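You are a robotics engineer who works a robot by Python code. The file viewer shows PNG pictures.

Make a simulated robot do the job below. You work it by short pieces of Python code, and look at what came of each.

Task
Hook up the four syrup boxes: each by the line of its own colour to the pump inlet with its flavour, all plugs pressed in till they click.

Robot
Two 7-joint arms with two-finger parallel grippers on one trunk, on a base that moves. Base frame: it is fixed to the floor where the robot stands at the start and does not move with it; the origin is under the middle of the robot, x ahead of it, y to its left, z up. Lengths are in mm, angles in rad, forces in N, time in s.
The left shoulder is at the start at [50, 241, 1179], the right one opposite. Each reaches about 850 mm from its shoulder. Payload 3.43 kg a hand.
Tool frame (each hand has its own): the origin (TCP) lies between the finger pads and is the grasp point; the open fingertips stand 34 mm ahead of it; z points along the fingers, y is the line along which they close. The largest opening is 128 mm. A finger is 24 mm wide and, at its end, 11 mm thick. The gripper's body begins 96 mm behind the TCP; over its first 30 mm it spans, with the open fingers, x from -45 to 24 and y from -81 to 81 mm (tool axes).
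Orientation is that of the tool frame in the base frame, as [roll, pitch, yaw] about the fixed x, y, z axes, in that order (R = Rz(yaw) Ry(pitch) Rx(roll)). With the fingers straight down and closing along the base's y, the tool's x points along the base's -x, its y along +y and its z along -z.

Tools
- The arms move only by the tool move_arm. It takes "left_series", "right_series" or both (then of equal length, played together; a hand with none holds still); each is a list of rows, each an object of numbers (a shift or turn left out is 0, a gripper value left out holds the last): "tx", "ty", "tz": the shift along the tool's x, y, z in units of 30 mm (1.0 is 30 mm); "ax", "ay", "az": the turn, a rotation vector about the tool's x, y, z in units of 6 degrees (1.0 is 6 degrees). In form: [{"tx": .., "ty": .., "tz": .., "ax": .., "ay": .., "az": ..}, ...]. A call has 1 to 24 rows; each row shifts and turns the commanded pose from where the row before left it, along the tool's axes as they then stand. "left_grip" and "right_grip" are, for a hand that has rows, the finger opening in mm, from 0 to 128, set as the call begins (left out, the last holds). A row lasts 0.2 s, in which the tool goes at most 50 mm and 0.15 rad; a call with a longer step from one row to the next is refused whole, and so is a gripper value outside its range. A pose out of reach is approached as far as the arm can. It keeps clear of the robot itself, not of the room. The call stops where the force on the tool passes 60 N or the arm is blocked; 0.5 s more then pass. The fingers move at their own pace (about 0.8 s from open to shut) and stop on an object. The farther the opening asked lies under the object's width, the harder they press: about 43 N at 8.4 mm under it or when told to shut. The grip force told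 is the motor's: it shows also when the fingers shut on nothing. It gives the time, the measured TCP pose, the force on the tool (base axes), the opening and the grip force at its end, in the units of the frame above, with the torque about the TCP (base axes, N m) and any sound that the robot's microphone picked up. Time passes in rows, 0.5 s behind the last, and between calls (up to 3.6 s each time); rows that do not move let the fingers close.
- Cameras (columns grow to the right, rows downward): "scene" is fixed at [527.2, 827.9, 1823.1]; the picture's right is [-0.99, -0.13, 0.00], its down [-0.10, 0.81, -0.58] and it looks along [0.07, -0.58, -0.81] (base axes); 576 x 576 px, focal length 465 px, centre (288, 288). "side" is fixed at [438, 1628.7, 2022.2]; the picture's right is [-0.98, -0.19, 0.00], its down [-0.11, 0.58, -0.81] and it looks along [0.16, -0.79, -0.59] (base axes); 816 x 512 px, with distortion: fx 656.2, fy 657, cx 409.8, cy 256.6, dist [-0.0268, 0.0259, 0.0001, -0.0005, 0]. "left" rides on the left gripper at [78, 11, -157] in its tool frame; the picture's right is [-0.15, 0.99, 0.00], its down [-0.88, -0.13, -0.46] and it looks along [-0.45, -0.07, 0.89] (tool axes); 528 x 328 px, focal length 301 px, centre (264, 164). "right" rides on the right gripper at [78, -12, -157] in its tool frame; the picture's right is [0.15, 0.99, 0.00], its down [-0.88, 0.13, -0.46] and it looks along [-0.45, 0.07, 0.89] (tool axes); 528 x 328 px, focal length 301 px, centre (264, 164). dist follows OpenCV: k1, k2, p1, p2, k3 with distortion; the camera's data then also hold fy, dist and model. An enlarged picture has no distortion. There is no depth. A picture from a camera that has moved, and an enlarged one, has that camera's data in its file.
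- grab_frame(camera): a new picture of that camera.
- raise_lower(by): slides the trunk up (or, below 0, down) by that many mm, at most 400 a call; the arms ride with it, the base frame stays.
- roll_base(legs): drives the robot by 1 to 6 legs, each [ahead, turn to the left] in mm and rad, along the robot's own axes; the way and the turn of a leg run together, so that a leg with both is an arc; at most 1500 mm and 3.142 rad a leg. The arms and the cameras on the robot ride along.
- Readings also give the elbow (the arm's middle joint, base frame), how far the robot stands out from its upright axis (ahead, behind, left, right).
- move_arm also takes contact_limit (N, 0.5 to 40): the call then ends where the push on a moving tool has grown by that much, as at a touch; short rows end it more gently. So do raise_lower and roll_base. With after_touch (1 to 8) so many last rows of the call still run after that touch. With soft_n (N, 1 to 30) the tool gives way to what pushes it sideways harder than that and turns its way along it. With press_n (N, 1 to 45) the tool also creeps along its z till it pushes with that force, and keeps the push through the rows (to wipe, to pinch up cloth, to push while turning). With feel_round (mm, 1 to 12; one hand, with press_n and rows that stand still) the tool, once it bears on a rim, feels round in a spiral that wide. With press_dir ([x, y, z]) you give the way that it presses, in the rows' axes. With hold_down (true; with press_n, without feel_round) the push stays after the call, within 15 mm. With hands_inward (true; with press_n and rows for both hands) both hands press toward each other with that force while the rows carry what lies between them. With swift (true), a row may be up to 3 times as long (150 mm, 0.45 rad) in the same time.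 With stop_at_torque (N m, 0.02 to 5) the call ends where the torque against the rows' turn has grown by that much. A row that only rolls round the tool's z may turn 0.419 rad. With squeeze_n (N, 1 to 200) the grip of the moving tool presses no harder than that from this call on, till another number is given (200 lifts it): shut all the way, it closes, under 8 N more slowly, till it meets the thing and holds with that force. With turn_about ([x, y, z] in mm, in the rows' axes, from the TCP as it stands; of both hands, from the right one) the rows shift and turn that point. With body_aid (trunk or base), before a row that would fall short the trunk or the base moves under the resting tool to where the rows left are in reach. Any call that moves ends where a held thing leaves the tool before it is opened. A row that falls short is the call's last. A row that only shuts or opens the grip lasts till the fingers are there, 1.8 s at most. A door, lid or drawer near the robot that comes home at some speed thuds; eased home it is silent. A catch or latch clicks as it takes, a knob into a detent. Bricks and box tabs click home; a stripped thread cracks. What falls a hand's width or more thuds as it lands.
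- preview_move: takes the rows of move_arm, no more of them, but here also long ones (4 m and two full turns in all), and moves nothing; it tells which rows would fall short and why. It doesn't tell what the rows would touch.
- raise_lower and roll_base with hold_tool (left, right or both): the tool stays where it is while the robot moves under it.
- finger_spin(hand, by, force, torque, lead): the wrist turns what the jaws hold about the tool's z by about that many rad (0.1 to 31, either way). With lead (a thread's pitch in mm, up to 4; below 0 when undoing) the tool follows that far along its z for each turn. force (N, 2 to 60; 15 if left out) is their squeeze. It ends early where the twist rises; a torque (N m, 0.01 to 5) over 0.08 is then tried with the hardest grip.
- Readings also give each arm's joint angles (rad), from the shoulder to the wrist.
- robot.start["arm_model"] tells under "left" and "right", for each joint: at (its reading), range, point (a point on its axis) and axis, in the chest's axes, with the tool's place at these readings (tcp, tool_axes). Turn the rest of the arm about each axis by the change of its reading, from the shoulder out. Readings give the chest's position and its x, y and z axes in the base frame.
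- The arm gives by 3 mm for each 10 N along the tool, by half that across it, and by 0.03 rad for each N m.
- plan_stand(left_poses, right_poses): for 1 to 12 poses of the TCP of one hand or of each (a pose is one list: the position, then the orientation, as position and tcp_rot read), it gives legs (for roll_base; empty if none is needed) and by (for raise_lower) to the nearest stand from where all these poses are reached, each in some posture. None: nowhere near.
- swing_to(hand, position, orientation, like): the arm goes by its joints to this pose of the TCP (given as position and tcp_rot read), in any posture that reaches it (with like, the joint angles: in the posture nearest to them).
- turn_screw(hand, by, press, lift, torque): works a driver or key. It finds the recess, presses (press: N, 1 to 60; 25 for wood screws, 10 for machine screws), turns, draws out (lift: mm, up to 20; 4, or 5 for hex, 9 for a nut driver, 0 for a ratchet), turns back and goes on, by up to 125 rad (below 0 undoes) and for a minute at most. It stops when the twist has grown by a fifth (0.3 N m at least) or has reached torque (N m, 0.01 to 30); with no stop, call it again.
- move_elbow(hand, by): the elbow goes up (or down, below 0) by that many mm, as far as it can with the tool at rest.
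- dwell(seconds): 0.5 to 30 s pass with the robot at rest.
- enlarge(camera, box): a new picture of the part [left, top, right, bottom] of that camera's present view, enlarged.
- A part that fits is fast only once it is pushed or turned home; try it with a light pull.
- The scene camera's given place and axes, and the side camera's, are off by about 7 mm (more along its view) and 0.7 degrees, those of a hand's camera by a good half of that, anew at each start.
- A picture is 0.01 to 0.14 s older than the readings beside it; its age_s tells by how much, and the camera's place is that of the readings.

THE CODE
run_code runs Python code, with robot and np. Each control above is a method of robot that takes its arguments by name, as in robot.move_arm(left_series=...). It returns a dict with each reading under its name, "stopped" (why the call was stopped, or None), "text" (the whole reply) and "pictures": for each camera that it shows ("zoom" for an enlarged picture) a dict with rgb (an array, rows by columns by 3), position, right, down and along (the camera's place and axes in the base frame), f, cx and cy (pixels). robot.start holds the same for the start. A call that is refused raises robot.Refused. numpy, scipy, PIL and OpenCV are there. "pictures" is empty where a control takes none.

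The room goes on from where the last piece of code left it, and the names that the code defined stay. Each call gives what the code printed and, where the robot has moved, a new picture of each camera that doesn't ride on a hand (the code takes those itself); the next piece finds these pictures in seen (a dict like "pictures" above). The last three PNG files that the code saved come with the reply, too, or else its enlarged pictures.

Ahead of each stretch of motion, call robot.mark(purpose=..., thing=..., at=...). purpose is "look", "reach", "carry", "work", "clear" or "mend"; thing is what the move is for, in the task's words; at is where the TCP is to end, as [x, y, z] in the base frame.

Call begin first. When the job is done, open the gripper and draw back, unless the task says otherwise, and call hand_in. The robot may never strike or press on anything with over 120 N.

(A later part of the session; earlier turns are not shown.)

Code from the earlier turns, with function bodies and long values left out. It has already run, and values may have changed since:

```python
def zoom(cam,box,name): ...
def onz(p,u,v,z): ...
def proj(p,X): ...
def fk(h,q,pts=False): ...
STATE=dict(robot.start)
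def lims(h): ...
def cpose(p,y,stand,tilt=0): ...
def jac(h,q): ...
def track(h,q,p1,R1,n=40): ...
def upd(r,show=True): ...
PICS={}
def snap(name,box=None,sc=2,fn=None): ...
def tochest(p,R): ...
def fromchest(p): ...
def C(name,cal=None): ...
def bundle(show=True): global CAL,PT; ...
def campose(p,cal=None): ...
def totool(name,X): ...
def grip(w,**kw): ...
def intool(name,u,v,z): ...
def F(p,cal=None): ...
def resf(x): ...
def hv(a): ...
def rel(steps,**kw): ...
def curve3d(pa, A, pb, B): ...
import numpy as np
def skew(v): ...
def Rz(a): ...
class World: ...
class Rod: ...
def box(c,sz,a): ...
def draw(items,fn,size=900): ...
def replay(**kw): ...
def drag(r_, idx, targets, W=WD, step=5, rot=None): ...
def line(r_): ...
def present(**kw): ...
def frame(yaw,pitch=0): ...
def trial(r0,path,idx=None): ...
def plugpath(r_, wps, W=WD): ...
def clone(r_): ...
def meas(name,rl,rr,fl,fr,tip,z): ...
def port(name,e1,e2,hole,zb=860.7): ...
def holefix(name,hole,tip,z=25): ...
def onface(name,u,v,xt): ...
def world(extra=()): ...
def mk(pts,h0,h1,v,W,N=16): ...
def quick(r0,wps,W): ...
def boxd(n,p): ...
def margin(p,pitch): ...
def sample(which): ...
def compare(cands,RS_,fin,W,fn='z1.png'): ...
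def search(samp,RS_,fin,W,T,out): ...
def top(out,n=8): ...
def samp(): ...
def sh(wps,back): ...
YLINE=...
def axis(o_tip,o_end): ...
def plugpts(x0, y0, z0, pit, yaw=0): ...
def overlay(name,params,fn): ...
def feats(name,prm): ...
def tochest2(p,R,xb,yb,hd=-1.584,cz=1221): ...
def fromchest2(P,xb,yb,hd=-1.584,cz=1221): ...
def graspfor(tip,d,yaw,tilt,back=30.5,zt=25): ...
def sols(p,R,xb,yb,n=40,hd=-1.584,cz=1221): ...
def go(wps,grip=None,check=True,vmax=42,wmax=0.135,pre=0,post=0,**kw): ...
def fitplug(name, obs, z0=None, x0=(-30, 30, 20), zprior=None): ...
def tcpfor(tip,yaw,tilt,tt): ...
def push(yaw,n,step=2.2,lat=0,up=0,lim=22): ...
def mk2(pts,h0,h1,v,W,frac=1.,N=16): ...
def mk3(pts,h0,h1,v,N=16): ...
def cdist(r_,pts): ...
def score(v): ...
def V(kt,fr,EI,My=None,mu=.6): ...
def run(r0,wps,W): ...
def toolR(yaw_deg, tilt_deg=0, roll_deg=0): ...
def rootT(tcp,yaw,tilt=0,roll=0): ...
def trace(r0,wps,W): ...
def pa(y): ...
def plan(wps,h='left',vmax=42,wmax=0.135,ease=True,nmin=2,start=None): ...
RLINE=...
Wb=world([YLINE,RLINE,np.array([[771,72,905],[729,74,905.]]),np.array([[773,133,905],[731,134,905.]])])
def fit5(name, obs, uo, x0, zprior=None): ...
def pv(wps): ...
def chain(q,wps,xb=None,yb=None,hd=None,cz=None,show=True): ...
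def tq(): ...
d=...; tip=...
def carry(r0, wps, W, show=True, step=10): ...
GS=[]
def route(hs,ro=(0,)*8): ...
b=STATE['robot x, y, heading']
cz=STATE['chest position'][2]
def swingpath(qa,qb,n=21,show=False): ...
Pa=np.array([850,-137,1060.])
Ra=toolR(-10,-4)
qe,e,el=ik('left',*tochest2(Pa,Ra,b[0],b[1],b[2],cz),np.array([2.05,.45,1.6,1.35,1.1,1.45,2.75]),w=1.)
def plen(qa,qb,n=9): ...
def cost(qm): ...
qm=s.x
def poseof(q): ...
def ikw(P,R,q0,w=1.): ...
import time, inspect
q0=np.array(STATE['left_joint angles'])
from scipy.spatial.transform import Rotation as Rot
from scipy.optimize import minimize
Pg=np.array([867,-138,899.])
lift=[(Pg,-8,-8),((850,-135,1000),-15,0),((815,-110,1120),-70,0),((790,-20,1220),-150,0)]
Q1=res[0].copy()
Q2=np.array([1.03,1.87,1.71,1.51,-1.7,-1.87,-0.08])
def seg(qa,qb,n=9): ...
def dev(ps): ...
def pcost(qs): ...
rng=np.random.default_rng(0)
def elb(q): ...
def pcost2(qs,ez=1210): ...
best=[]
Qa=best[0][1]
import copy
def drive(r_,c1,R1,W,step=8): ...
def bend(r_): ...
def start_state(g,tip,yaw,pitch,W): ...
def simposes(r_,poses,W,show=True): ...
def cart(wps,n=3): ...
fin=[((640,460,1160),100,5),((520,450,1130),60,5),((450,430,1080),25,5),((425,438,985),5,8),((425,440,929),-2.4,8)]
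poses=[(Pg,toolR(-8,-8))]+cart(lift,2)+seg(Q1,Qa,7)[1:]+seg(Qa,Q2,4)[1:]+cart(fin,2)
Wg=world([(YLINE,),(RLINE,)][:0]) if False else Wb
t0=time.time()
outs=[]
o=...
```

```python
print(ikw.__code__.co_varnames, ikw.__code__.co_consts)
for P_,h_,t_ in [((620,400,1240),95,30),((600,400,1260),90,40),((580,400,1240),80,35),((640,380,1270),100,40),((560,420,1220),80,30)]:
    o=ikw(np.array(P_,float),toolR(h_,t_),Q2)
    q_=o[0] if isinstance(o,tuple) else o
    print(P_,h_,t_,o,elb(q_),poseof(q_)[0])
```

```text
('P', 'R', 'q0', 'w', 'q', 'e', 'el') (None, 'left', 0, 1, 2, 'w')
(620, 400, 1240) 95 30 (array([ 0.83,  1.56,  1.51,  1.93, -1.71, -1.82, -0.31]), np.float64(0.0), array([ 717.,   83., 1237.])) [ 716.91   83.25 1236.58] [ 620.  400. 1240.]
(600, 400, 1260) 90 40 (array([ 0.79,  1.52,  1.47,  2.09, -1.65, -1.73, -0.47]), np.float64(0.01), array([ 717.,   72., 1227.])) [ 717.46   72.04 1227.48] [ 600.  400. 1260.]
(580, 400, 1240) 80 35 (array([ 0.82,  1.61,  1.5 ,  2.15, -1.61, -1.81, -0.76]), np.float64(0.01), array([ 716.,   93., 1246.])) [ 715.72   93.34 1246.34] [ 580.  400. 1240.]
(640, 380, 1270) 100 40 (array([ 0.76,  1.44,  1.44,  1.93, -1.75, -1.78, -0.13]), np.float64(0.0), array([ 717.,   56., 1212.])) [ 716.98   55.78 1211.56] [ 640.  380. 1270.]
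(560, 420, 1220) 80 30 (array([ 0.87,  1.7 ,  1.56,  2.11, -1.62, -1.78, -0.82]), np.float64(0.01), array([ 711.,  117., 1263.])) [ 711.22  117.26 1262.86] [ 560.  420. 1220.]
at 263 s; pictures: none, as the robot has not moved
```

```python
Q2=ikw(np.array([600,400,1250.]),toolR(90,38),np.array([0.79,1.52,1.47,2.09,-1.65,-1.73,-0.47]))[0]
best=[]
for k in range(4):
    x0=Qa+rng.normal(0,0.2,7)
    r_=minimize(lambda x:pcost2([Q1,x,Q2]),x0,method='BFGS',options={'maxiter':60})
    best.append((r_.fun,r_.x))
best.sort(key=lambda t:t[0])
for f,x in best[:6]: print(round(f,2),x,poseof(x)[0],poseof(x)[1][:,2],poseof(x)[1][:,0])
Qa=best[0][1]
print(swingpath(Q1,Qa,5,True));print(swingpath(Qa,Q2,5,True))
fin=[((600,400,1250),90,38),((500,410,1190),60,25),((440,420,1090),25,12),((425,438,985),5,8),((425,440,929),-2.4,8)]
chain(Q2,fin[1:])
poses=[(Pg,toolR(-8,-8))]+cart(lift,2)+seg(Q1,Qa,7)[1:]+seg(Qa,Q2,3)[1:]+cart(fin,2)
for g in GS:
    r_=start_state(g,tip,-8,-16,Wg)
    simposes(r_,poses[:13],Wg,False)
    o=simposes(r_,poses[12:],Wg)
    print(np.round(r_.P()[7::8]).astype(int).tolist())
```

```text
5.34 [ 1.9   0.92  1.09  2.3  -1.26 -0.61 -0.02] [ 694.44  414.01 1197.29] [ 0.21  0.87 -0.45] [ 0.52 -0.49 -0.7 ]
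5.34 [ 1.9   0.92  1.09  2.3  -1.26 -0.61 -0.02] [ 694.44  414.01 1197.29] [ 0.21  0.87 -0.45] [ 0.52 -0.49 -0.7 ]
5.59 [ 1.94  0.78  0.88  2.27 -1.5  -0.56 -0.13] [ 697.29  391.84 1283.78] [ 0.23  0.91 -0.33] [ 0.34 -0.4  -0.85]
5.59 [ 1.94  0.78  0.88  2.27 -1.5  -0.56 -0.13] [ 697.29  391.84 1283.78] [ 0.23  0.91 -0.33] [ 0.34 -0.4  -0.85]
  0.00 [ 790.  -20. 1220.] [ 0.  0. -1.] [ 494.  -44. 1500.]
  0.25 [ 828.  178. 1172.] [ 0.11  0.62 -0.77] [ 545.  -86. 1455.]
  0.50 [ 829.  315. 1205.] [ 0.22  0.89 -0.39] [ 591. -109. 1399.]
  0.75 [ 795.  385. 1219.] [ 0.32  0.91 -0.27] [ 632. -111. 1341.]
  1.00 [ 694.  414. 1197.] [ 0.21  0.87 -0.45] [ 666.  -91. 1288.]
(np.float64(110.0), np.float64(25.0), 1146)
  0.00 [ 694.  414. 1197.] [ 0.21  0.87 -0.45] [ 666.  -91. 1288.]
  0.25 [ 685.  423. 1190.] [ 0.17  0.83 -0.53] [ 689.  -61. 1238.]
  0.50 [ 657.  430. 1196.] [ 0.08  0.78 -0.62] [ 705.  -17. 1210.]
  0.75 [ 625.  424. 1216.] [ 0.    0.71 -0.71] [ 715.   32. 1207.]
  1.00 [ 600.  400. 1250.] [ 0.    0.62 -0.79] [ 717.   73. 1228.]
(np.float64(28.0), np.float64(7.0), 1172)
   [ 500  410 1190] (60, 25) q [ 0.92  1.93  1.61  2.19 -1.65 -1.87 -1.45] m 0.14 err 0.0 elb [ 689.  173. 1301.] min z 1229
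   [ 440  420 1090] (25, 12) q [ 1.13  2.16  1.75  2.08 -1.7  -1.74 -2.2 ] m 0.14 err 0.0 elb [ 652.  244. 1301.] min z 1300
   [425 438 985] (5, 8) q [ 1.35  2.22  1.86  1.99 -1.57 -1.53 -2.54] m 0.27 err 0.0 elb [ 640.  271. 1264.] min z 1263
   [425 440 929] (-2.4, 8) q [ 1.45  2.25  1.92  1.94 -1.48 -1.43 -2.68] m 0.31 err 0.0 elb [ 634.  281. 1242.] min z 1241
[ 657  430 1196] F0.2 Mtool [13 11 40] bend59@7 mid [[723, 310, 966], [819, 426, 938], [756, 396, 1063]]
[ 600  400 1250] F0.2 Mtool [ 3 33 58] bend57@7 mid [[714, 309, 985], [781, 438, 1028], [696, 366, 1126]]
[ 550  405 1220] F0.2 Mtool [-3 38 76] bend58@7 mid [[708, 309, 987], [752, 439, 1049], [646, 357, 1116]]
[ 500  410 1190] F0.3 Mtool [-11  43  90] bend56@7 mid [[700, 309, 991], [706, 435, 1070], [588, 346, 1104]]
[ 470  415 1140] F0.3 Mtool [-23  46  99] bend55@7 mid [[692, 309, 991], [661, 431, 1069], [540, 338, 1072]]
[ 440  420 1090] F0.4 Mtool [-38  44 101] bend55@13 mid [[682, 306, 993], [606, 419, 1058], [483, 330, 1039]]
[ 432  429 1038] F0.4 Mtool [-51  37  97] bend57@13 mid [[675, 305, 992], [580, 417, 1032], [456, 333, 999]]
[425 438 985] F0.5 Mtool [-75  24  92] bend58@13 mid [[667, 300, 995], [552, 403, 1010], [420, 336, 965]]
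[425 439 957] F0.6 Mtool [-109   20  111] bend57@13 mid [[666, 297, 999], [549, 398, 1015], [420, 339, 953]]
[425 440 929] F1.0 Mtool [-143   10  133] bend56@13 mid [[664, 294, 1003], [545, 393, 1018], [420, 343, 942]]
[[710, 209, 933], [703, 237, 961], [687, 266, 985], [664, 294, 1003], [638, 323, 1013], [609, 351, 1018], [580, 378, 1020], [545, 393, 1018], [509, 384, 1009], [479, 363, 993], [450, 348, 968], [420, 343, 942], [388, 353, 920], [363, 382, 908], [373, 421, 905], [406, 444, 908]]
[ 657  430 1196] F0.4 Mtool [34 30 63] bend58@7 mid [[744, 317, 957], [880, 387, 975], [775, 387, 1076]]
[ 600  400 1250] F0.4 Mtool [18 54 75] bend55@7 mid [[729, 320, 973], [829, 408, 1048], [710, 364, 1128]]
[ 550  405 1220] F0.5 Mtool [15 57 87] bend56@7 mid [[720, 322, 975], [789, 416, 1072], [658, 354, 1117]]
[ 500  410 1190] F0.5 Mtool [ 8 60 96] bend54@7 mid [[709, 324, 978], [731, 417, 1093], [597, 342, 1102]]
[ 470  415 1140] F0.5 Mtool [-6 60 98] bend54@7 mid [[696, 325, 978], [672, 415, 1094], [545, 331, 1068]]
[ 440  420 1090] F0.5 Mtool [-19  57  96] bend50@7 mid [[678, 324, 975], [603, 406, 1075], [482, 320, 1029]]
[ 432  429 1038] F0.6 Mtool [-33  50  92] bend47@7 mid [[670, 322, 974], [568, 404, 1048], [451, 321, 991]]
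[425 438 985] F0.7 Mtool [-66  43 106] bend43@7 mid [[663, 319, 974], [547, 403, 1022], [428, 327, 958]]
[425 439 957] F2.3 Mtool [-148   65  125] bend47@14 mid [[660, 316, 976], [544, 396, 1033], [438, 334, 940]]
[425 440 929] F3.0 Mtool [-220   91  163] bend59@14 mid [[658, 313, 979], [541, 384, 1044], [449, 345, 927]]
[[708, 223, 916], [693, 256, 934], [677, 286, 955], [658, 313, 979], [636, 337, 1003], [609, 357, 1025], [578, 377, 1041], [541, 384, 1044], [509, 372, 1025], [488, 355, 996], [469, 345, 962], [449, 345, 927], [424, 355, 897], [396, 380, 880], [383, 417, 888], [407, 444, 908]]
[ 657  430 1196] F0.1 Mtool [ 14 -13  23] bend59@7 mid [[725, 313, 968], [827, 426, 952], [757, 392, 1072]]
[ 600  400 1250] F0.2 Mtool [ 4 15 45] bend57@7 mid [[710, 311, 987], [778, 439, 1032], [694, 367, 1130]]
[ 550  405 1220] F0.2 Mtool [-7 23 67] bend59@7 mid [[702, 311, 988], [745, 441, 1048], [643, 359, 1118]]
[ 500  410 1190] F0.3 Mtool [-16  33  88] bend58@7 mid [[690, 310, 988], [697, 441, 1058], [587, 352, 1104]]
[ 470  415 1140] F0.4 Mtool [-38  44 103] bend59@7 mid [[683, 309, 987], [660, 438, 1056], [542, 348, 1070]]
[ 440  420 1090] F0.5 Mtool [-63  50 114] bend56@13 mid [[674, 307, 987], [614, 429, 1047], [493, 344, 1036]]
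[ 432  429 1038] F0.5 Mtool [-92  48 110] bend60@13 mid [[670, 305, 988], [591, 426, 1031], [469, 348, 997]]
[425 438 985] F2.2 Mtool [-187   44  139] bend63@13 mid [[667, 303, 989], [574, 421, 1019], [453, 355, 969]]
[425 439 957] F3.7 Mtool [-257   48  157] bend68@14 mid [[664, 302, 988], [569, 418, 1023], [455, 362, 959]]
[425 440 929] F1.7 Mtool [-203   20   82] bend69@13 mid [[654, 295, 989], [542, 403, 1006], [428, 363, 924]]
[[713, 209, 935], [702, 237, 963], [681, 266, 981], [654, 295, 989], [627, 325, 992], [601, 355, 994], [575, 386, 998], [542, 403, 1006], [504, 395, 1006], [473, 377, 988], [450, 365, 958], [428, 363, 924], [403, 372, 894], [373, 394, 877], [371, 430, 895], [406, 445, 908]]
at 263 s; pictures: none, as the robot has not moved
```

```python
robot.mark(purpose='reach',thing='free plug of the green (lime) line',at=[867,-138,899])
Pm,Rm=poseof(np.array(qm))
r=robot.swing_to(hand='left',position=Pm.tolist(),orientation=Rot.from_matrix(Rm).as_euler('xyz').tolist(),like=list(map(float,qm)))
upd(r)
qq=np.array(STATE['left_joint angles'])
if np.abs(qq-qm).max()<0.6:
    r=robot.swing_to(hand='left',position=list(map(float,Pa)),orientation=Rot.from_matrix(Ra).as_euler('xyz').tolist(),like=list(map(float,qe)))
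    upd(r)
    snap('g20',None,2,'a.png')
```

```text
t 265.8 stop None L [811.4, -148.6, 1117.2] [-2.607, -0.771, -0.522] F [-0.1, -0.3, -0.8] Tq [0.0, -0.03, -0.03] w 30.1 0.0
   q [2.4, -0.115, 2.149, 2.115, -0.691, 0.187, 1.271] elb [389.5, -154.0, 1444.3] base [165.3, 117.0, -1.563] chest [165.2, 112.0, 1223.4]
   * stops so far 1
t 268.7 stop None L [850.1, -136.9, 1059.9] [-3.139, -0.073, 2.968] F [-0.1, -0.3, 0.5] Tq [0.04, 0.0, 0.03] w 30.1 0.1
   q [1.991, 0.48, 1.639, 1.311, 1.115, 1.489, 2.786] elb [571.6, -176.8, 1332.4] base [165.3, 117.0, -1.563] chest [165.4, 113.4, 1223.9]
   * stops so far 1
at 269 s; pictures: scene, side, a.png
```

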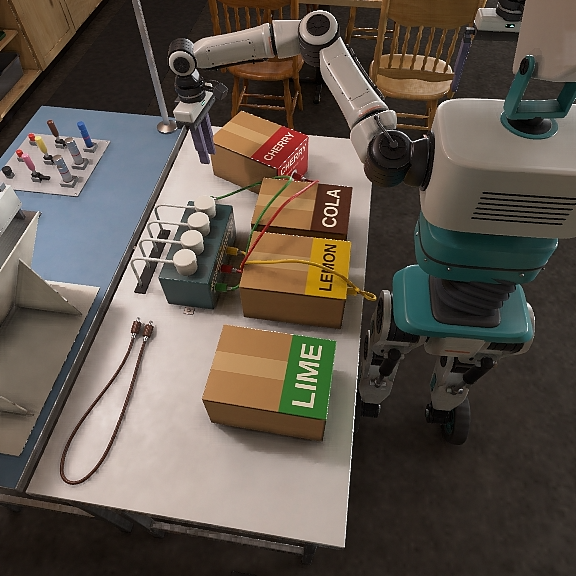

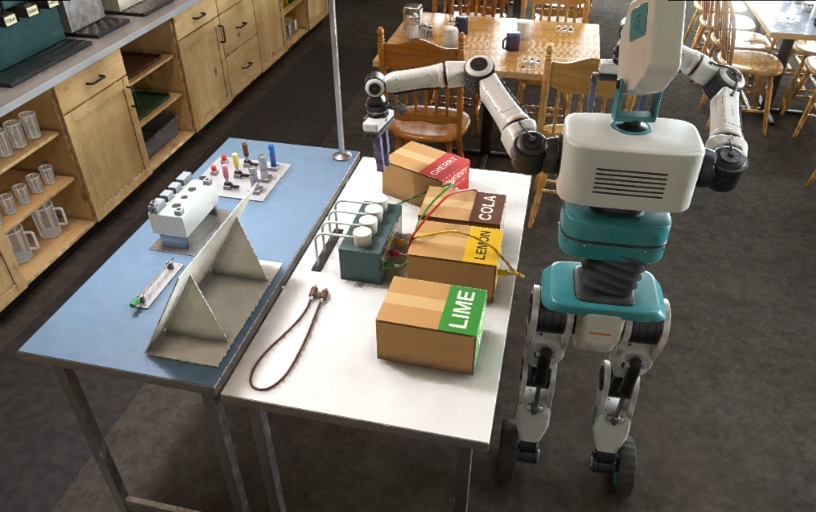

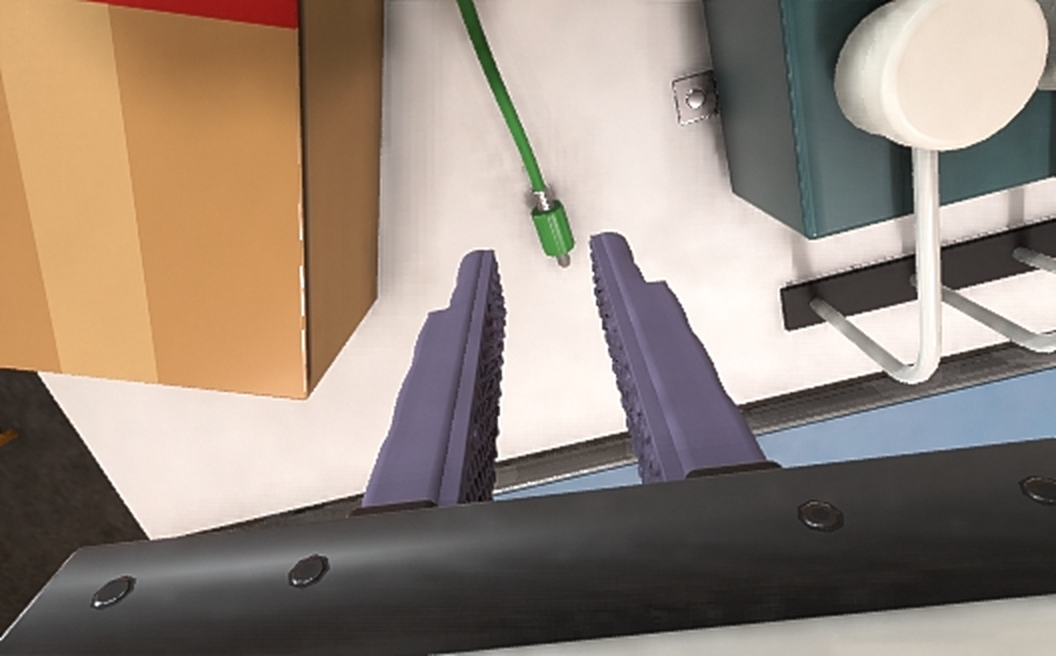

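```python
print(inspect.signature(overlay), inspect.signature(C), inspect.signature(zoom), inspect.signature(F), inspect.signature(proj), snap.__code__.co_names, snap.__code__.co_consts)
snap('g20',[240,80,320,140],2,'a.png')
print(tip,d)
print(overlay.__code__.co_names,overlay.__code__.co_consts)
print(graspfor(tip,d,-8,-8))
```

```text
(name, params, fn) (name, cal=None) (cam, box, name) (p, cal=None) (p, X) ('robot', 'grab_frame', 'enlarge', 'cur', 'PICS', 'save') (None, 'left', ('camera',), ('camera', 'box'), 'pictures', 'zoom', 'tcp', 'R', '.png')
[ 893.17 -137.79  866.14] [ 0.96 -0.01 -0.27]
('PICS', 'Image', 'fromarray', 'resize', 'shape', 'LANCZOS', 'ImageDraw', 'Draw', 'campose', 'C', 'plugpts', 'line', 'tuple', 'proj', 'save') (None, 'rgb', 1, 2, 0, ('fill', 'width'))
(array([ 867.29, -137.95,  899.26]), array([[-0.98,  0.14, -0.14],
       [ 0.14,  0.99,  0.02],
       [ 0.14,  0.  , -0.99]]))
at 269 s; pictures: a.png
```

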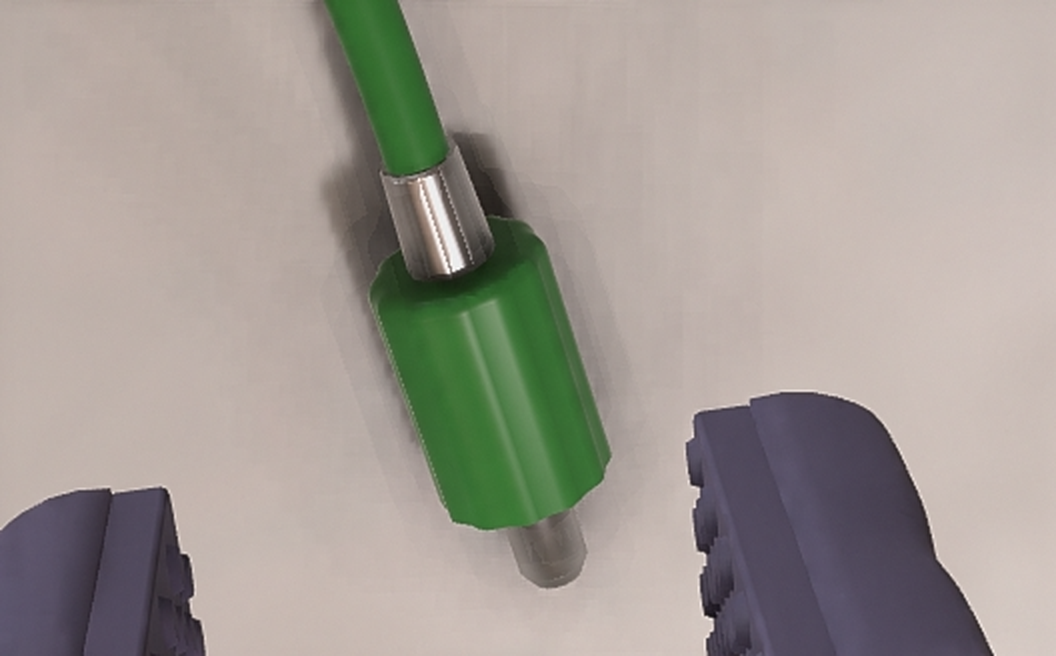

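```python
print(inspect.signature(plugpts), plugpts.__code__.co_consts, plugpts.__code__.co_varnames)
c=C('g20')
for u in (0,12.5,40.5,52.5):
    print(u, np.array(proj(c,tip-d*u))*2)
print(PICS['g20']['rgb'].shape)
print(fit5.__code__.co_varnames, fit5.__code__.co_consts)
```

```text
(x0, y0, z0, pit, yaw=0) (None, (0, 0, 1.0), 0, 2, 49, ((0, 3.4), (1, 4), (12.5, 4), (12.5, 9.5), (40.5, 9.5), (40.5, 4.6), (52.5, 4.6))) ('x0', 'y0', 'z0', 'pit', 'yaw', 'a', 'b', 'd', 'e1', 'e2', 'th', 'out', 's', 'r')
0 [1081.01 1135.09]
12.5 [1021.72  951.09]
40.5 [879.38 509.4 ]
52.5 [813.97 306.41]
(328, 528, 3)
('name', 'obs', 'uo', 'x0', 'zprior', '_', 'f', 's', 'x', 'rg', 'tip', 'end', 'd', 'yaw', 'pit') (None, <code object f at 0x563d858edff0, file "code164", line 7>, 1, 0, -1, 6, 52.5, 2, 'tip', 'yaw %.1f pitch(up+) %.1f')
at 269 s; pictures: none, as the robot has not moved
```

```python
snap('g21',None,2,'a.png')
c=C('g21')
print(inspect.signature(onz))
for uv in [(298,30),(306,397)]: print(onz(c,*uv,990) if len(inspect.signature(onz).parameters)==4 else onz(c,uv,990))
tipg=tip+np.array([0.3,1.5,0])
Pg,Rg=graspfor(tipg,d,-8,-8)
print(Pg)
wps=[(Pg-Rg[:,2]*60,-8,-8),(Pg-Rg[:,2]*14,-8,-8)]
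print(pv(wps+[(Pg,-8,-8)]))
```

```text
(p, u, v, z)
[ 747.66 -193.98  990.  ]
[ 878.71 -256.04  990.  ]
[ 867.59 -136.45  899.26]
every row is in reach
at 269 s; pictures: scene, side, a.png
```

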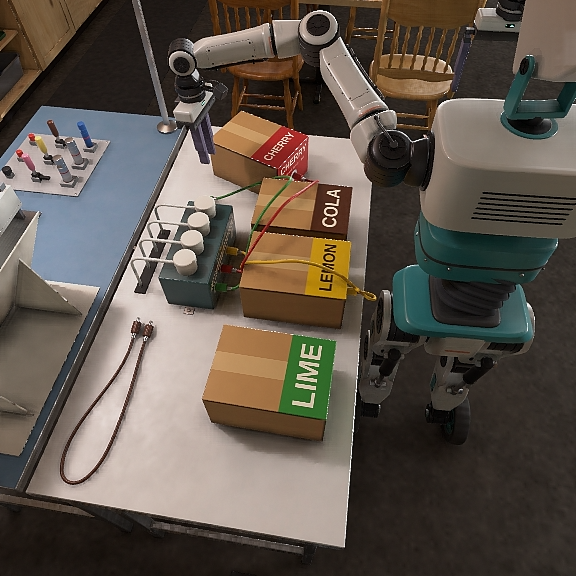

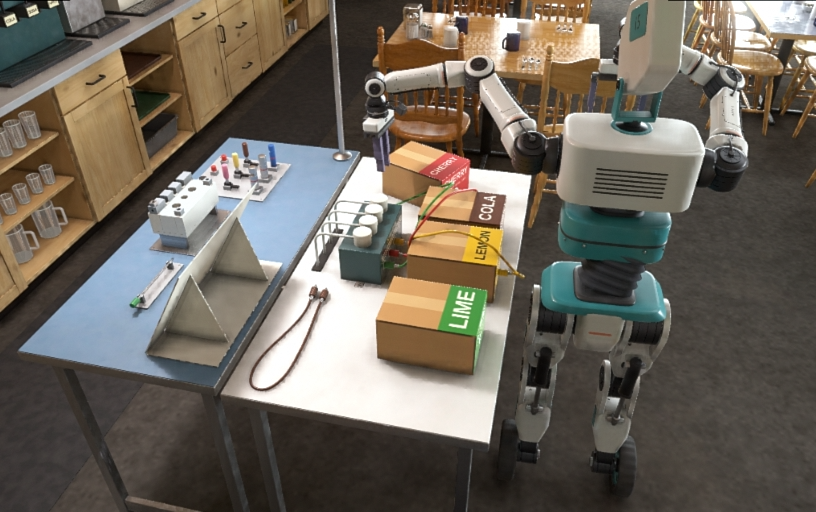

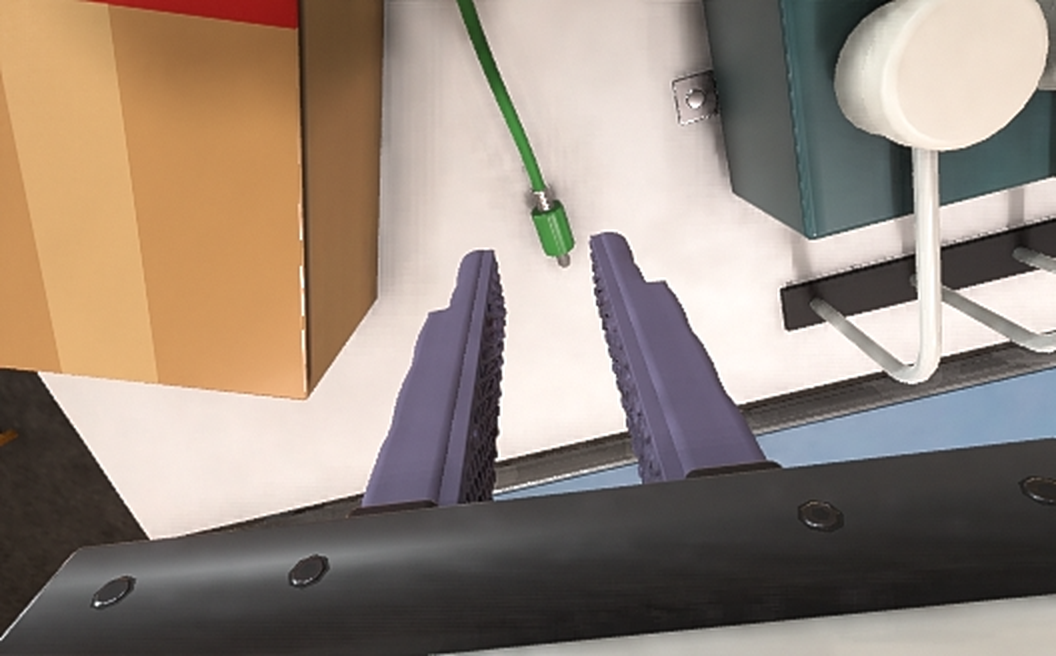

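```python
go([(Pg-Rg[:,2]*60,-8,-8),(Pg-Rg[:,2]*14,-8,-8),(Pg-Rg[:,2]*4,-8,-8),(Pg,-8,-8)],vmax=36)
snap('g22',[215,115,335,205],2,'a.png')
```

```text
t 270.4 stop None L [867.9, -134.3, 898.7] [-3.14, -0.137, 2.996] F [0.2, 0.2, -0.1] Tq [0.0, 0.04, 0.06] w 30.1 0.1
   q [1.66, 0.686, 1.983, 1.091, 1.237, 1.326, 2.862] elb [620.5, -162.0, 1236.5] base [165.3, 117.0, -1.563] chest [165.4, 113.2, 1223.9]
   * left joints allow a turn about the tool's z of [6.283, -0.175]
   * stops so far 1
at 270 s; pictures: scene, side, a.png
```

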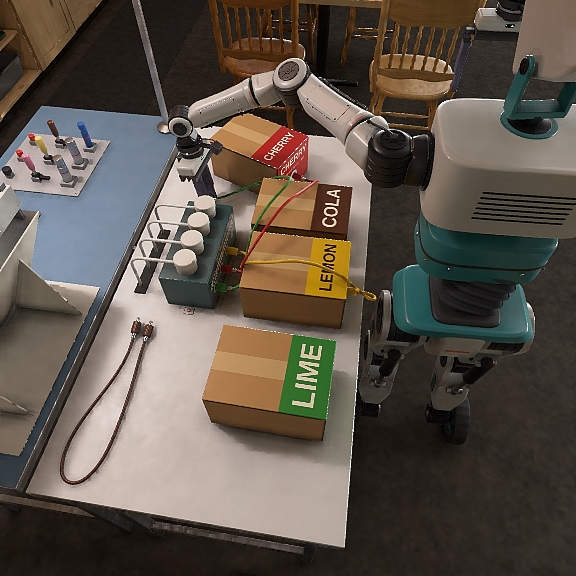

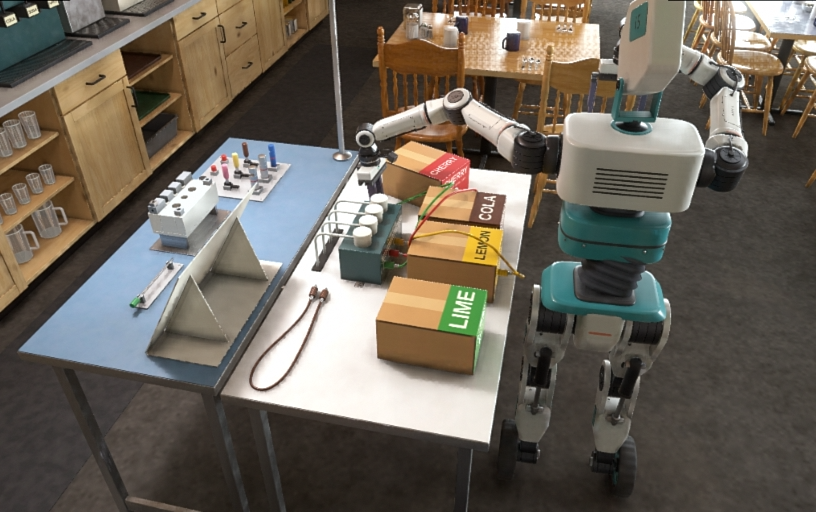

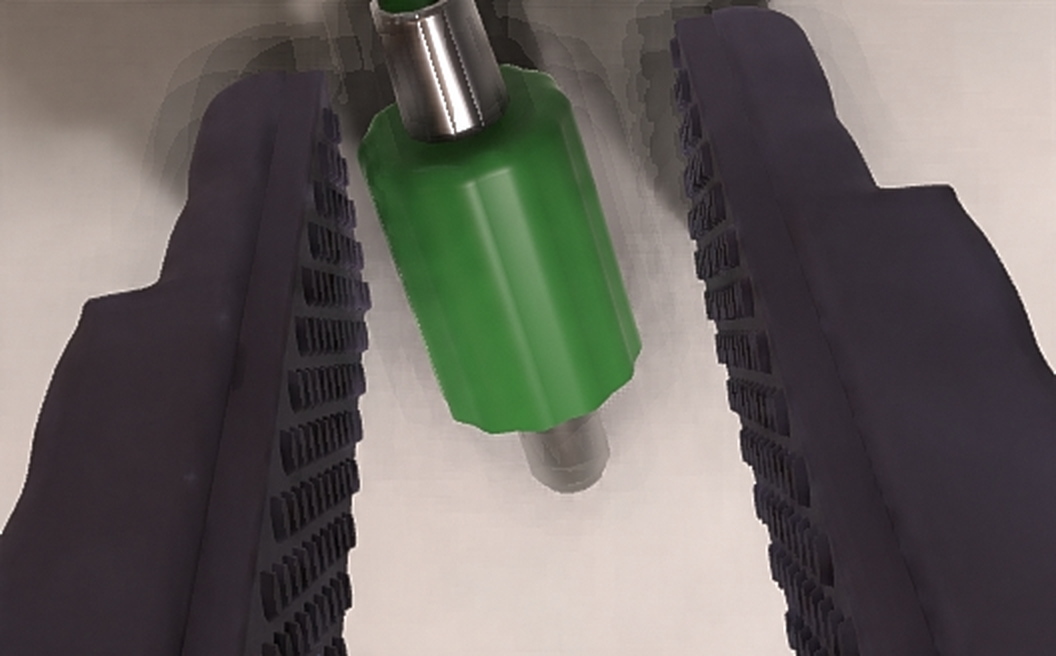

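```python
grip(0,squeeze_n=200)
snap('g23',[215,115,335,205],2,'a.png')
```

```text
t 271.1 stop None L [869.4, -135.0, 899.4] [-3.14, -0.136, 3.006] F [-0.9, 0.2, -0.2] Tq [-0.01, 0.0, 0.03] w 17.5 43.2
   q [1.662, 0.686, 1.981, 1.093, 1.239, 1.328, 2.869] elb [619.9, -162.5, 1238.6] base [165.3, 117.0, -1.563] chest [165.4, 113.3, 1223.9]
   * left_mean force [0.11, -0.03, 0.32]
   * right_mean force [0.28, 0.02, 0.15]
   * left joints allow a turn about the tool's z of [6.283, -0.175]
   * stops so far 1
at 271 s; pictures: scene, side, a.png
```

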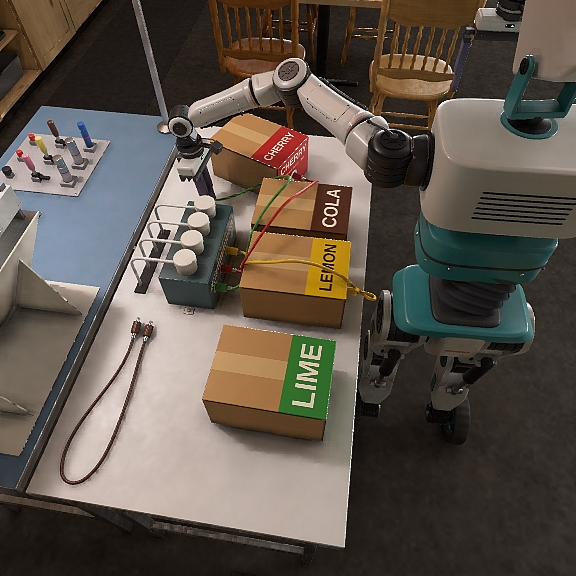

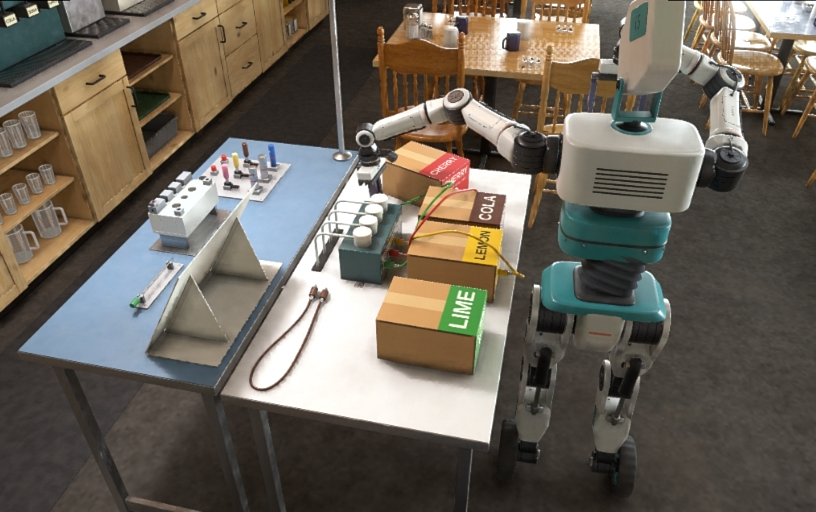

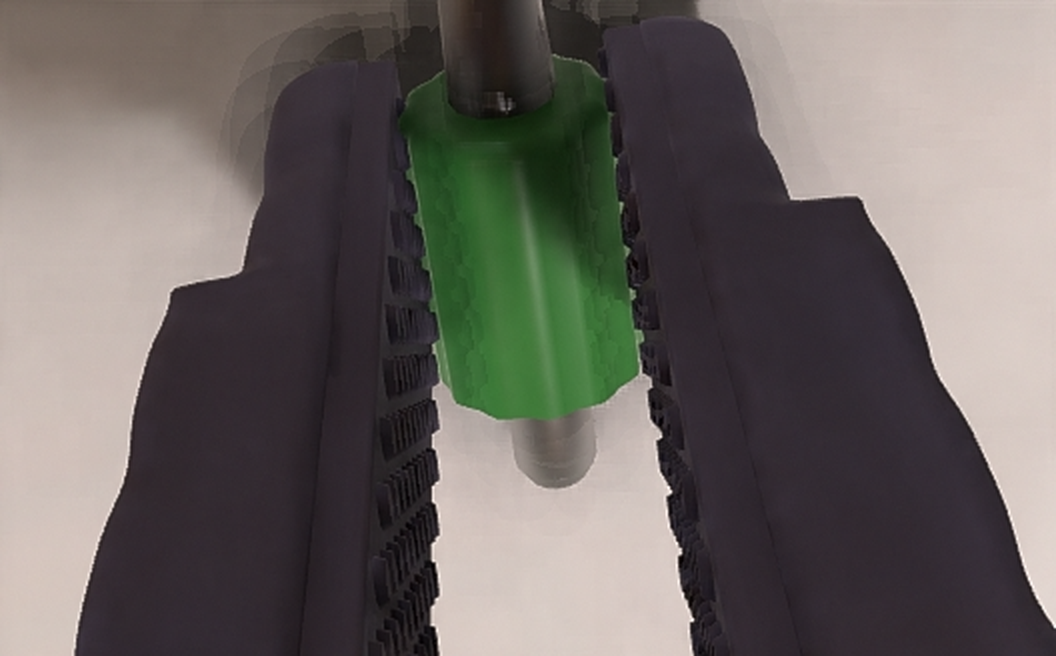

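```python
robot.mark(purpose='carry',thing='green line plug to the LIME box port',at=[436,440,929])
wps=[((852,-135,1000),-15,0),((815,-110,1120),-70,0),((790,-20,1220),-150,0)]
print(pv(wps))
go(wps)
snap('g24',None,2,'a.png')
```

```text
every row is in reach
t 276.0 stop None L [789.4, -22.6, 1220.4] [-3.138, -0.001, 0.521] F [-0.2, -0.9, -0.2] Tq [-0.04, 0.03, 0.05] w 17.5 42.9
   q [2.677, 0.216, 1.499, 1.585, 0.483, 1.398, 0.34] elb [492.6, -70.6, 1492.8] base [165.3, 117.0, -1.563] chest [165.2, 112.5, 1223.8]
   * left joints allow a turn about the tool's z of [3.491, -3.142]
   * stops so far 1
at 276 s; pictures: scene, side, a.png
```

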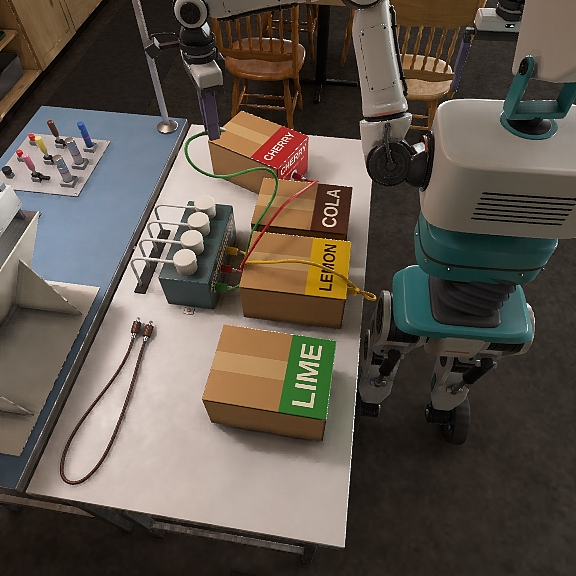

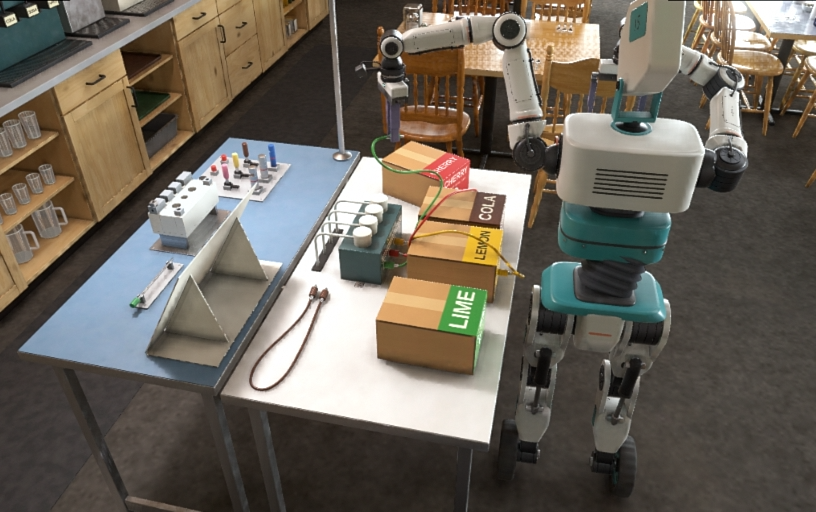

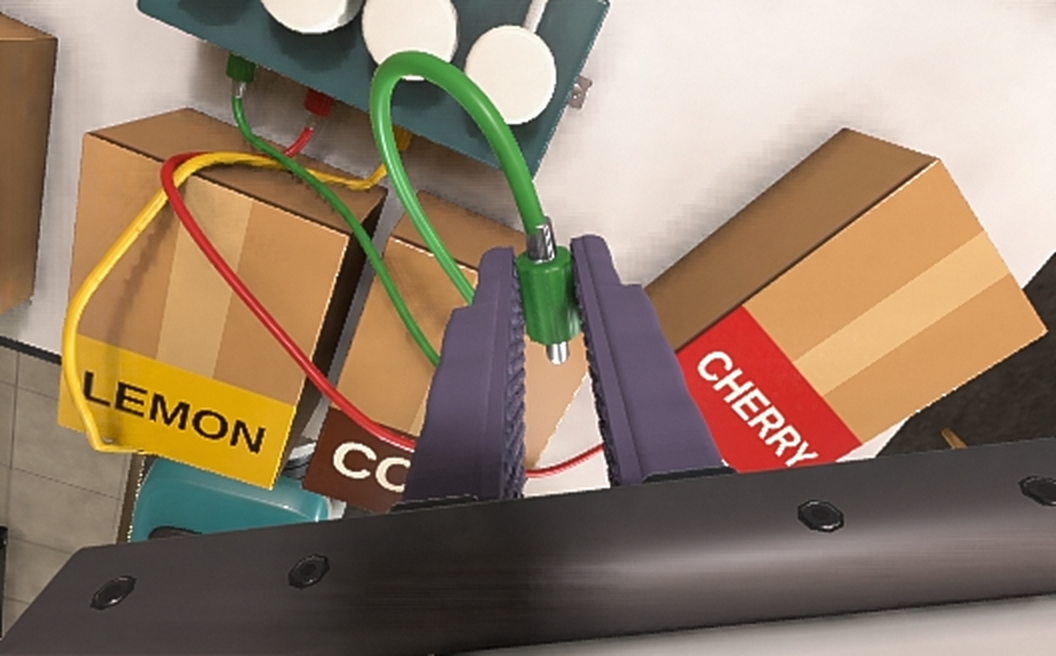

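```python
Q1=np.array(STATE['left_joint angles'])
def pcost3(x):
    c=pcost2([Q1,x,Q2]);c+=(max(0,1275-poseof(x)[0][2])/15)**2;return c
best=[]
for x0 in [np.array([1.94,0.78,0.88,2.27,-1.5,-0.56,-0.13]),np.array([1.57,0.76,1.24,2.14,-1.83,-0.35,0.01]),Qa]:
    r_=minimize(pcost3,x0,method='BFGS',options={'maxiter':80});best.append((r_.fun,r_.x))
best.sort(key=lambda t:t[0])
for f,x in best: print(round(f,2),x,poseof(x)[0],poseof(x)[1][:,2],poseof(x)[1][:,0])
Qa=best[0][1]
print(swingpath(Q1,Qa,9,True));print(swingpath(Qa,Q2,5,True))
poses=[(Pg,toolR(-8,-8))]+cart(lift,2)+seg(Q1,Qa,9)[1:]+seg(Qa,Q2,3)[1:]
for g in GS[:2]:
    r_=start_state(g,tip,-8,-16,Wg)
    simposes(r_,poses[:7],Wg,False)
    o=simposes(r_,poses[6:],Wg)
    print([int(P[(P[:,0]>790)&(P[:,0]<880)&(P[:,1]<235)][:,2].min(initial=9999)) for P in o])
```

```text
5.49 [ 1.92  0.81  0.91  2.3  -1.42 -0.54 -0.16] [ 685.11  400.91 1274.85] [ 0.21  0.93 -0.32] [ 0.38 -0.37 -0.84]
5.49 [ 1.92  0.81  0.91  2.3  -1.42 -0.54 -0.16] [ 685.11  400.91 1274.85] [ 0.21  0.93 -0.32] [ 0.38 -0.37 -0.84]
5.49 [ 1.92  0.81  0.91  2.3  -1.42 -0.54 -0.16] [ 685.11  400.91 1274.85] [ 0.21  0.93 -0.32] [ 0.38 -0.37 -0.84]
  0.00 [ 789.  -19. 1221.] [ 0.  0. -1.] [ 494.  -63. 1491.]
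  0.12 [ 810.   95. 1195.] [ 0.06  0.37 -0.93] [ 516.  -82. 1472.]
  0.25 [ 814.  199. 1206.] [ 0.08  0.67 -0.73] [ 537.  -98. 1451.]
  0.38 [ 811.  278. 1239.] [ 0.12  0.86 -0.49] [ 557. -111. 1428.]
  0.50 [ 806.  330. 1275.] [ 0.18  0.95 -0.27] [ 577. -120. 1403.]
  0.62 [ 797.  363. 1299.] [ 0.25  0.96 -0.14] [ 595. -124. 1378.]
  0.75 [ 778.  383. 1306.] [ 0.3   0.95 -0.12] [ 613. -125. 1352.]
  0.88 [ 741.  397. 1296.] [ 0.29  0.94 -0.19] [ 629. -122. 1328.]
  1.00 [ 685.  401. 1275.] [ 0.21  0.93 -0.32] [ 644. -115. 1305.]
(np.float64(104.0), np.float64(26.0), 1164)
  0.00 [ 685.  401. 1275.] [ 0.21  0.93 -0.32] [ 644. -115. 1305.]
  0.25 [ 686.  407. 1244.] [ 0.16  0.89 -0.43] [ 676.  -84. 1245.]
  0.50 [ 659.  418. 1226.] [ 0.05  0.83 -0.56] [ 700.  -33. 1209.]
  0.75 [ 624.  418. 1229.] [-0.02  0.73 -0.68] [ 714.   24. 1204.]
  1.00 [ 600.  400. 1250.] [ 0.    0.62 -0.79] [ 717.   73. 1228.]
(np.float64(43.0), np.float64(24.0), 1206)
[ 810   95 1195] F0.6 Mtool [-26  64 -15] bend56@13 mid [[697, 83, 997], [686, 160, 1126], [836, 192, 1112]]
[ 814  199 1206] F0.4 Mtool [-38  41 -52] bend43@7 mid [[755, 215, 1028], [850, 340, 1031], [940, 279, 1130]]
[ 811  278 1239] F0.6 Mtool [ 12  65 -85] bend42@0 mid [[742, 269, 1013], [853, 381, 1012], [927, 342, 1138]]
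[ 806  330 1275] F0.7 Mtool [  48   32 -114] bend40@0 mid [[740, 276, 1012], [865, 371, 1013], [922, 347, 1151]]
[ 797  363 1299] F0.7 Mtool [  53    0 -109] bend42@7 mid [[735, 280, 1009], [868, 361, 1014], [903, 346, 1160]]
[ 778  383 1306] F0.5 Mtool [ 45 -15 -78] bend45@7 mid [[733, 283, 1007], [865, 362, 1010], [877, 350, 1158]]
[ 741  397 1296] F0.3 Mtool [ 35 -13 -37] bend49@7 mid [[729, 287, 1003], [855, 375, 1001], [842, 361, 1147]]
[ 685  401 1275] F0.2 Mtool [24 -4  2] bend53@7 mid [[723, 292, 997], [835, 397, 996], [791, 372, 1132]]
[ 659  418 1226] F0.1 Mtool [13  5 45] bend59@7 mid [[718, 298, 984], [811, 418, 962], [749, 385, 1086]]
[ 600  400 1250] F0.2 Mtool [ 0 28 59] bend58@7 mid [[713, 297, 995], [786, 427, 1027], [700, 362, 1127]]
[1111, 1177, 9999, 9999, 9999, 9999, 9999, 9999, 9999, 9999]
[ 810   95 1195] F0.4 Mtool [-86  13 -47] bend41@7 mid [[731, 100, 1005], [821, 199, 1071], [943, 143, 1109]]
[ 814  199 1206] F0.5 Mtool [-32  50 -75] bend41@7 mid [[732, 151, 1019], [811, 280, 1034], [930, 240, 1103]]
[ 811  278 1239] F0.8 Mtool [ 37  54 -93] bend42@0 mid [[748, 211, 1029], [840, 334, 1018], [931, 309, 1130]]
[ 806  330 1275] F0.6 Mtool [ 19  43 -96] bend40@0 mid [[748, 295, 992], [900, 333, 1004], [929, 334, 1154]]
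[ 797  363 1299] F0.6 Mtool [ 48  26 -89] bend40@7 mid [[743, 304, 985], [894, 332, 1011], [909, 347, 1163]]
[ 778  383 1306] F0.4 Mtool [ 52  11 -59] bend43@7 mid [[743, 306, 982], [893, 326, 1011], [883, 348, 1162]]
[ 741  397 1296] F0.3 Mtool [ 43   8 -18] bend48@7 mid [[743, 307, 980], [893, 331, 1011], [850, 352, 1153]]
[ 685  401 1275] F0.2 Mtool [34 17 22] bend52@7 mid [[741, 310, 978], [884, 355, 1016], [803, 363, 1140]]
[ 659  418 1226] F0.3 Mtool [32 25 65] bend57@7 mid [[741, 315, 967], [873, 388, 997], [766, 379, 1097]]
[ 600  400 1250] F0.4 Mtool [15 51 76] bend56@7 mid [[729, 317, 977], [831, 407, 1048], [712, 363, 1129]]
[1062, 1177, 9999, 9999, 9999, 9999, 9999, 9999, 9999, 9999]
at 276 s; pictures: none, as the robot has not moved
```

```python
def capd(P):
    dm=1e9
    for y_ in (10,70,131,191):
        rr=np.hypot(P[:,0]-834,P[:,1]-y_)-30;dz=P[:,2]-1010
        dm=min(dm,np.hypot(np.maximum(rr,0),np.maximum(dz,0)).min())
    return int(dm)
pre=[(Pg,toolR(-8,-8))]+cart(lift,2)
RS1=[]
for g in GS:
    r_=start_state(g,tip,-8,-16,Wg);simposes(r_,pre,Wg,False);RS1.append(r_)
for r0 in RS1:
    r_=copy.deepcopy(r0)
    o=simposes(r_,[pre[-1]]+seg(Q1,Qa,41)[1:22],Wg,False)
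    print([capd(P) for P in o])
```

```text
[72, 72, 72, 72, 72, 72, 72, 63, 55, 57, 73, 73, 73, 73, 73, 73, 73, 73, 73, 73, 73]
[72, 72, 72, 60, 52, 45, 42, 45, 52, 54, 57, 58, 59, 56, 71, 73, 73, 73, 73, 73, 73]
[72, 72, 72, 72, 72, 72, 72, 72, 72, 72, 72, 72, 72, 72, 72, 72, 72, 72, 72, 72, 72]
at 276 s; pictures: none, as the robot has not moved
```

```python
def swq(q):
    P_,R_=poseof(np.array(q))
    r=robot.swing_to(hand='left',position=P_.tolist(),orientation=Rot.from_matrix(R_).as_euler('xyz').tolist(),like=list(map(float,q)))
    upd(r);return r
r=swq(Qa)
snap('g25',None,2,'a.png')
```

```text
Traceback (most recent call last):
  File "code215", line 5, in <module>
    r=swq(Qa)
  File "code215", line 3, in swq
    r=robot.swing_to(hand='left',position=P_.tolist(),orientation=Rot.from_matrix(R_).as_euler('xyz').tolist(),like=list(map(float,q)))
Refused: it found no way there; nothing moved
at 276 s; pictures: scene, side
```

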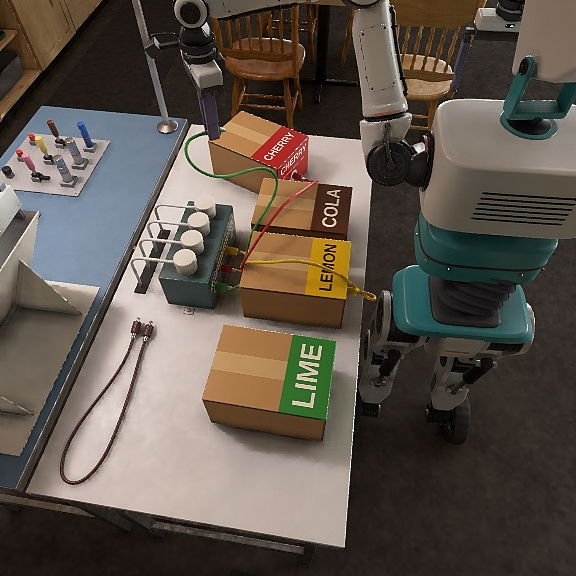

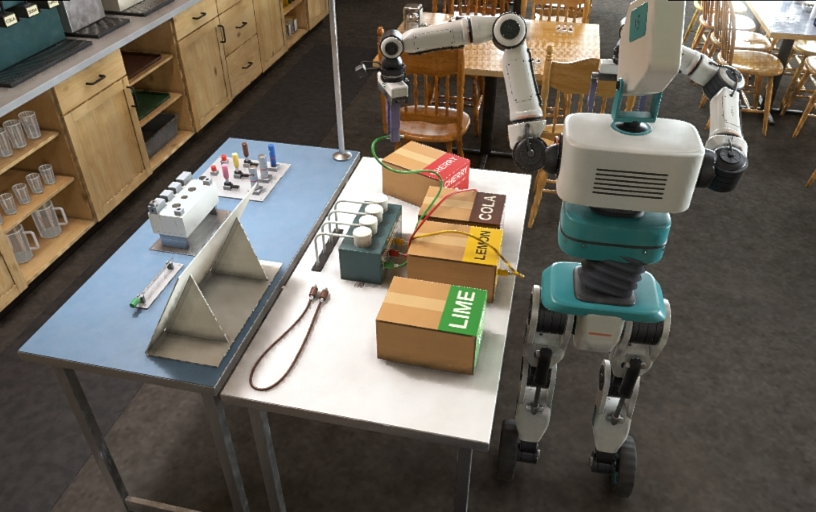

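```python
def pl(q):
    P_,R_=poseof(np.array(q));return P_.tolist()+Rot.from_matrix(R_).as_euler('xyz').tolist()
Qb=np.array([1.57,0.76,1.24,2.14,-1.83,-0.35,0.01])
for nm,q in [('Qa',Qa),('Qb',Qb),('Q2',Q2),('t.75',Q1+(Qa-Q1)*.75),('t.5',Q1+(Qa-Q1)*.5)]:
    r=robot.plan_stand(left_poses=[pl(q)])
    print(nm,np.round(q,2),r.get('text'))
```

```text
Qa [ 1.92  0.81  0.91  2.3  -1.42 -0.54 -0.16] legs: []
by: 0.0
Qb [ 1.57  0.76  1.24  2.14 -1.83 -0.35  0.01] legs: []
by: 0.0
Q2 [ 0.8   1.52  1.48  2.09 -1.66 -1.74 -0.48] legs: []
by: 0.0
t.75 [ 2.11  0.66  1.06  2.12 -0.94 -0.05 -0.03] legs: []
by: 0.0
t.5 [ 2.3   0.51  1.21  1.94 -0.47  0.43  0.09] legs: []
by: 0.0
at 276 s; pictures: scene, side
```

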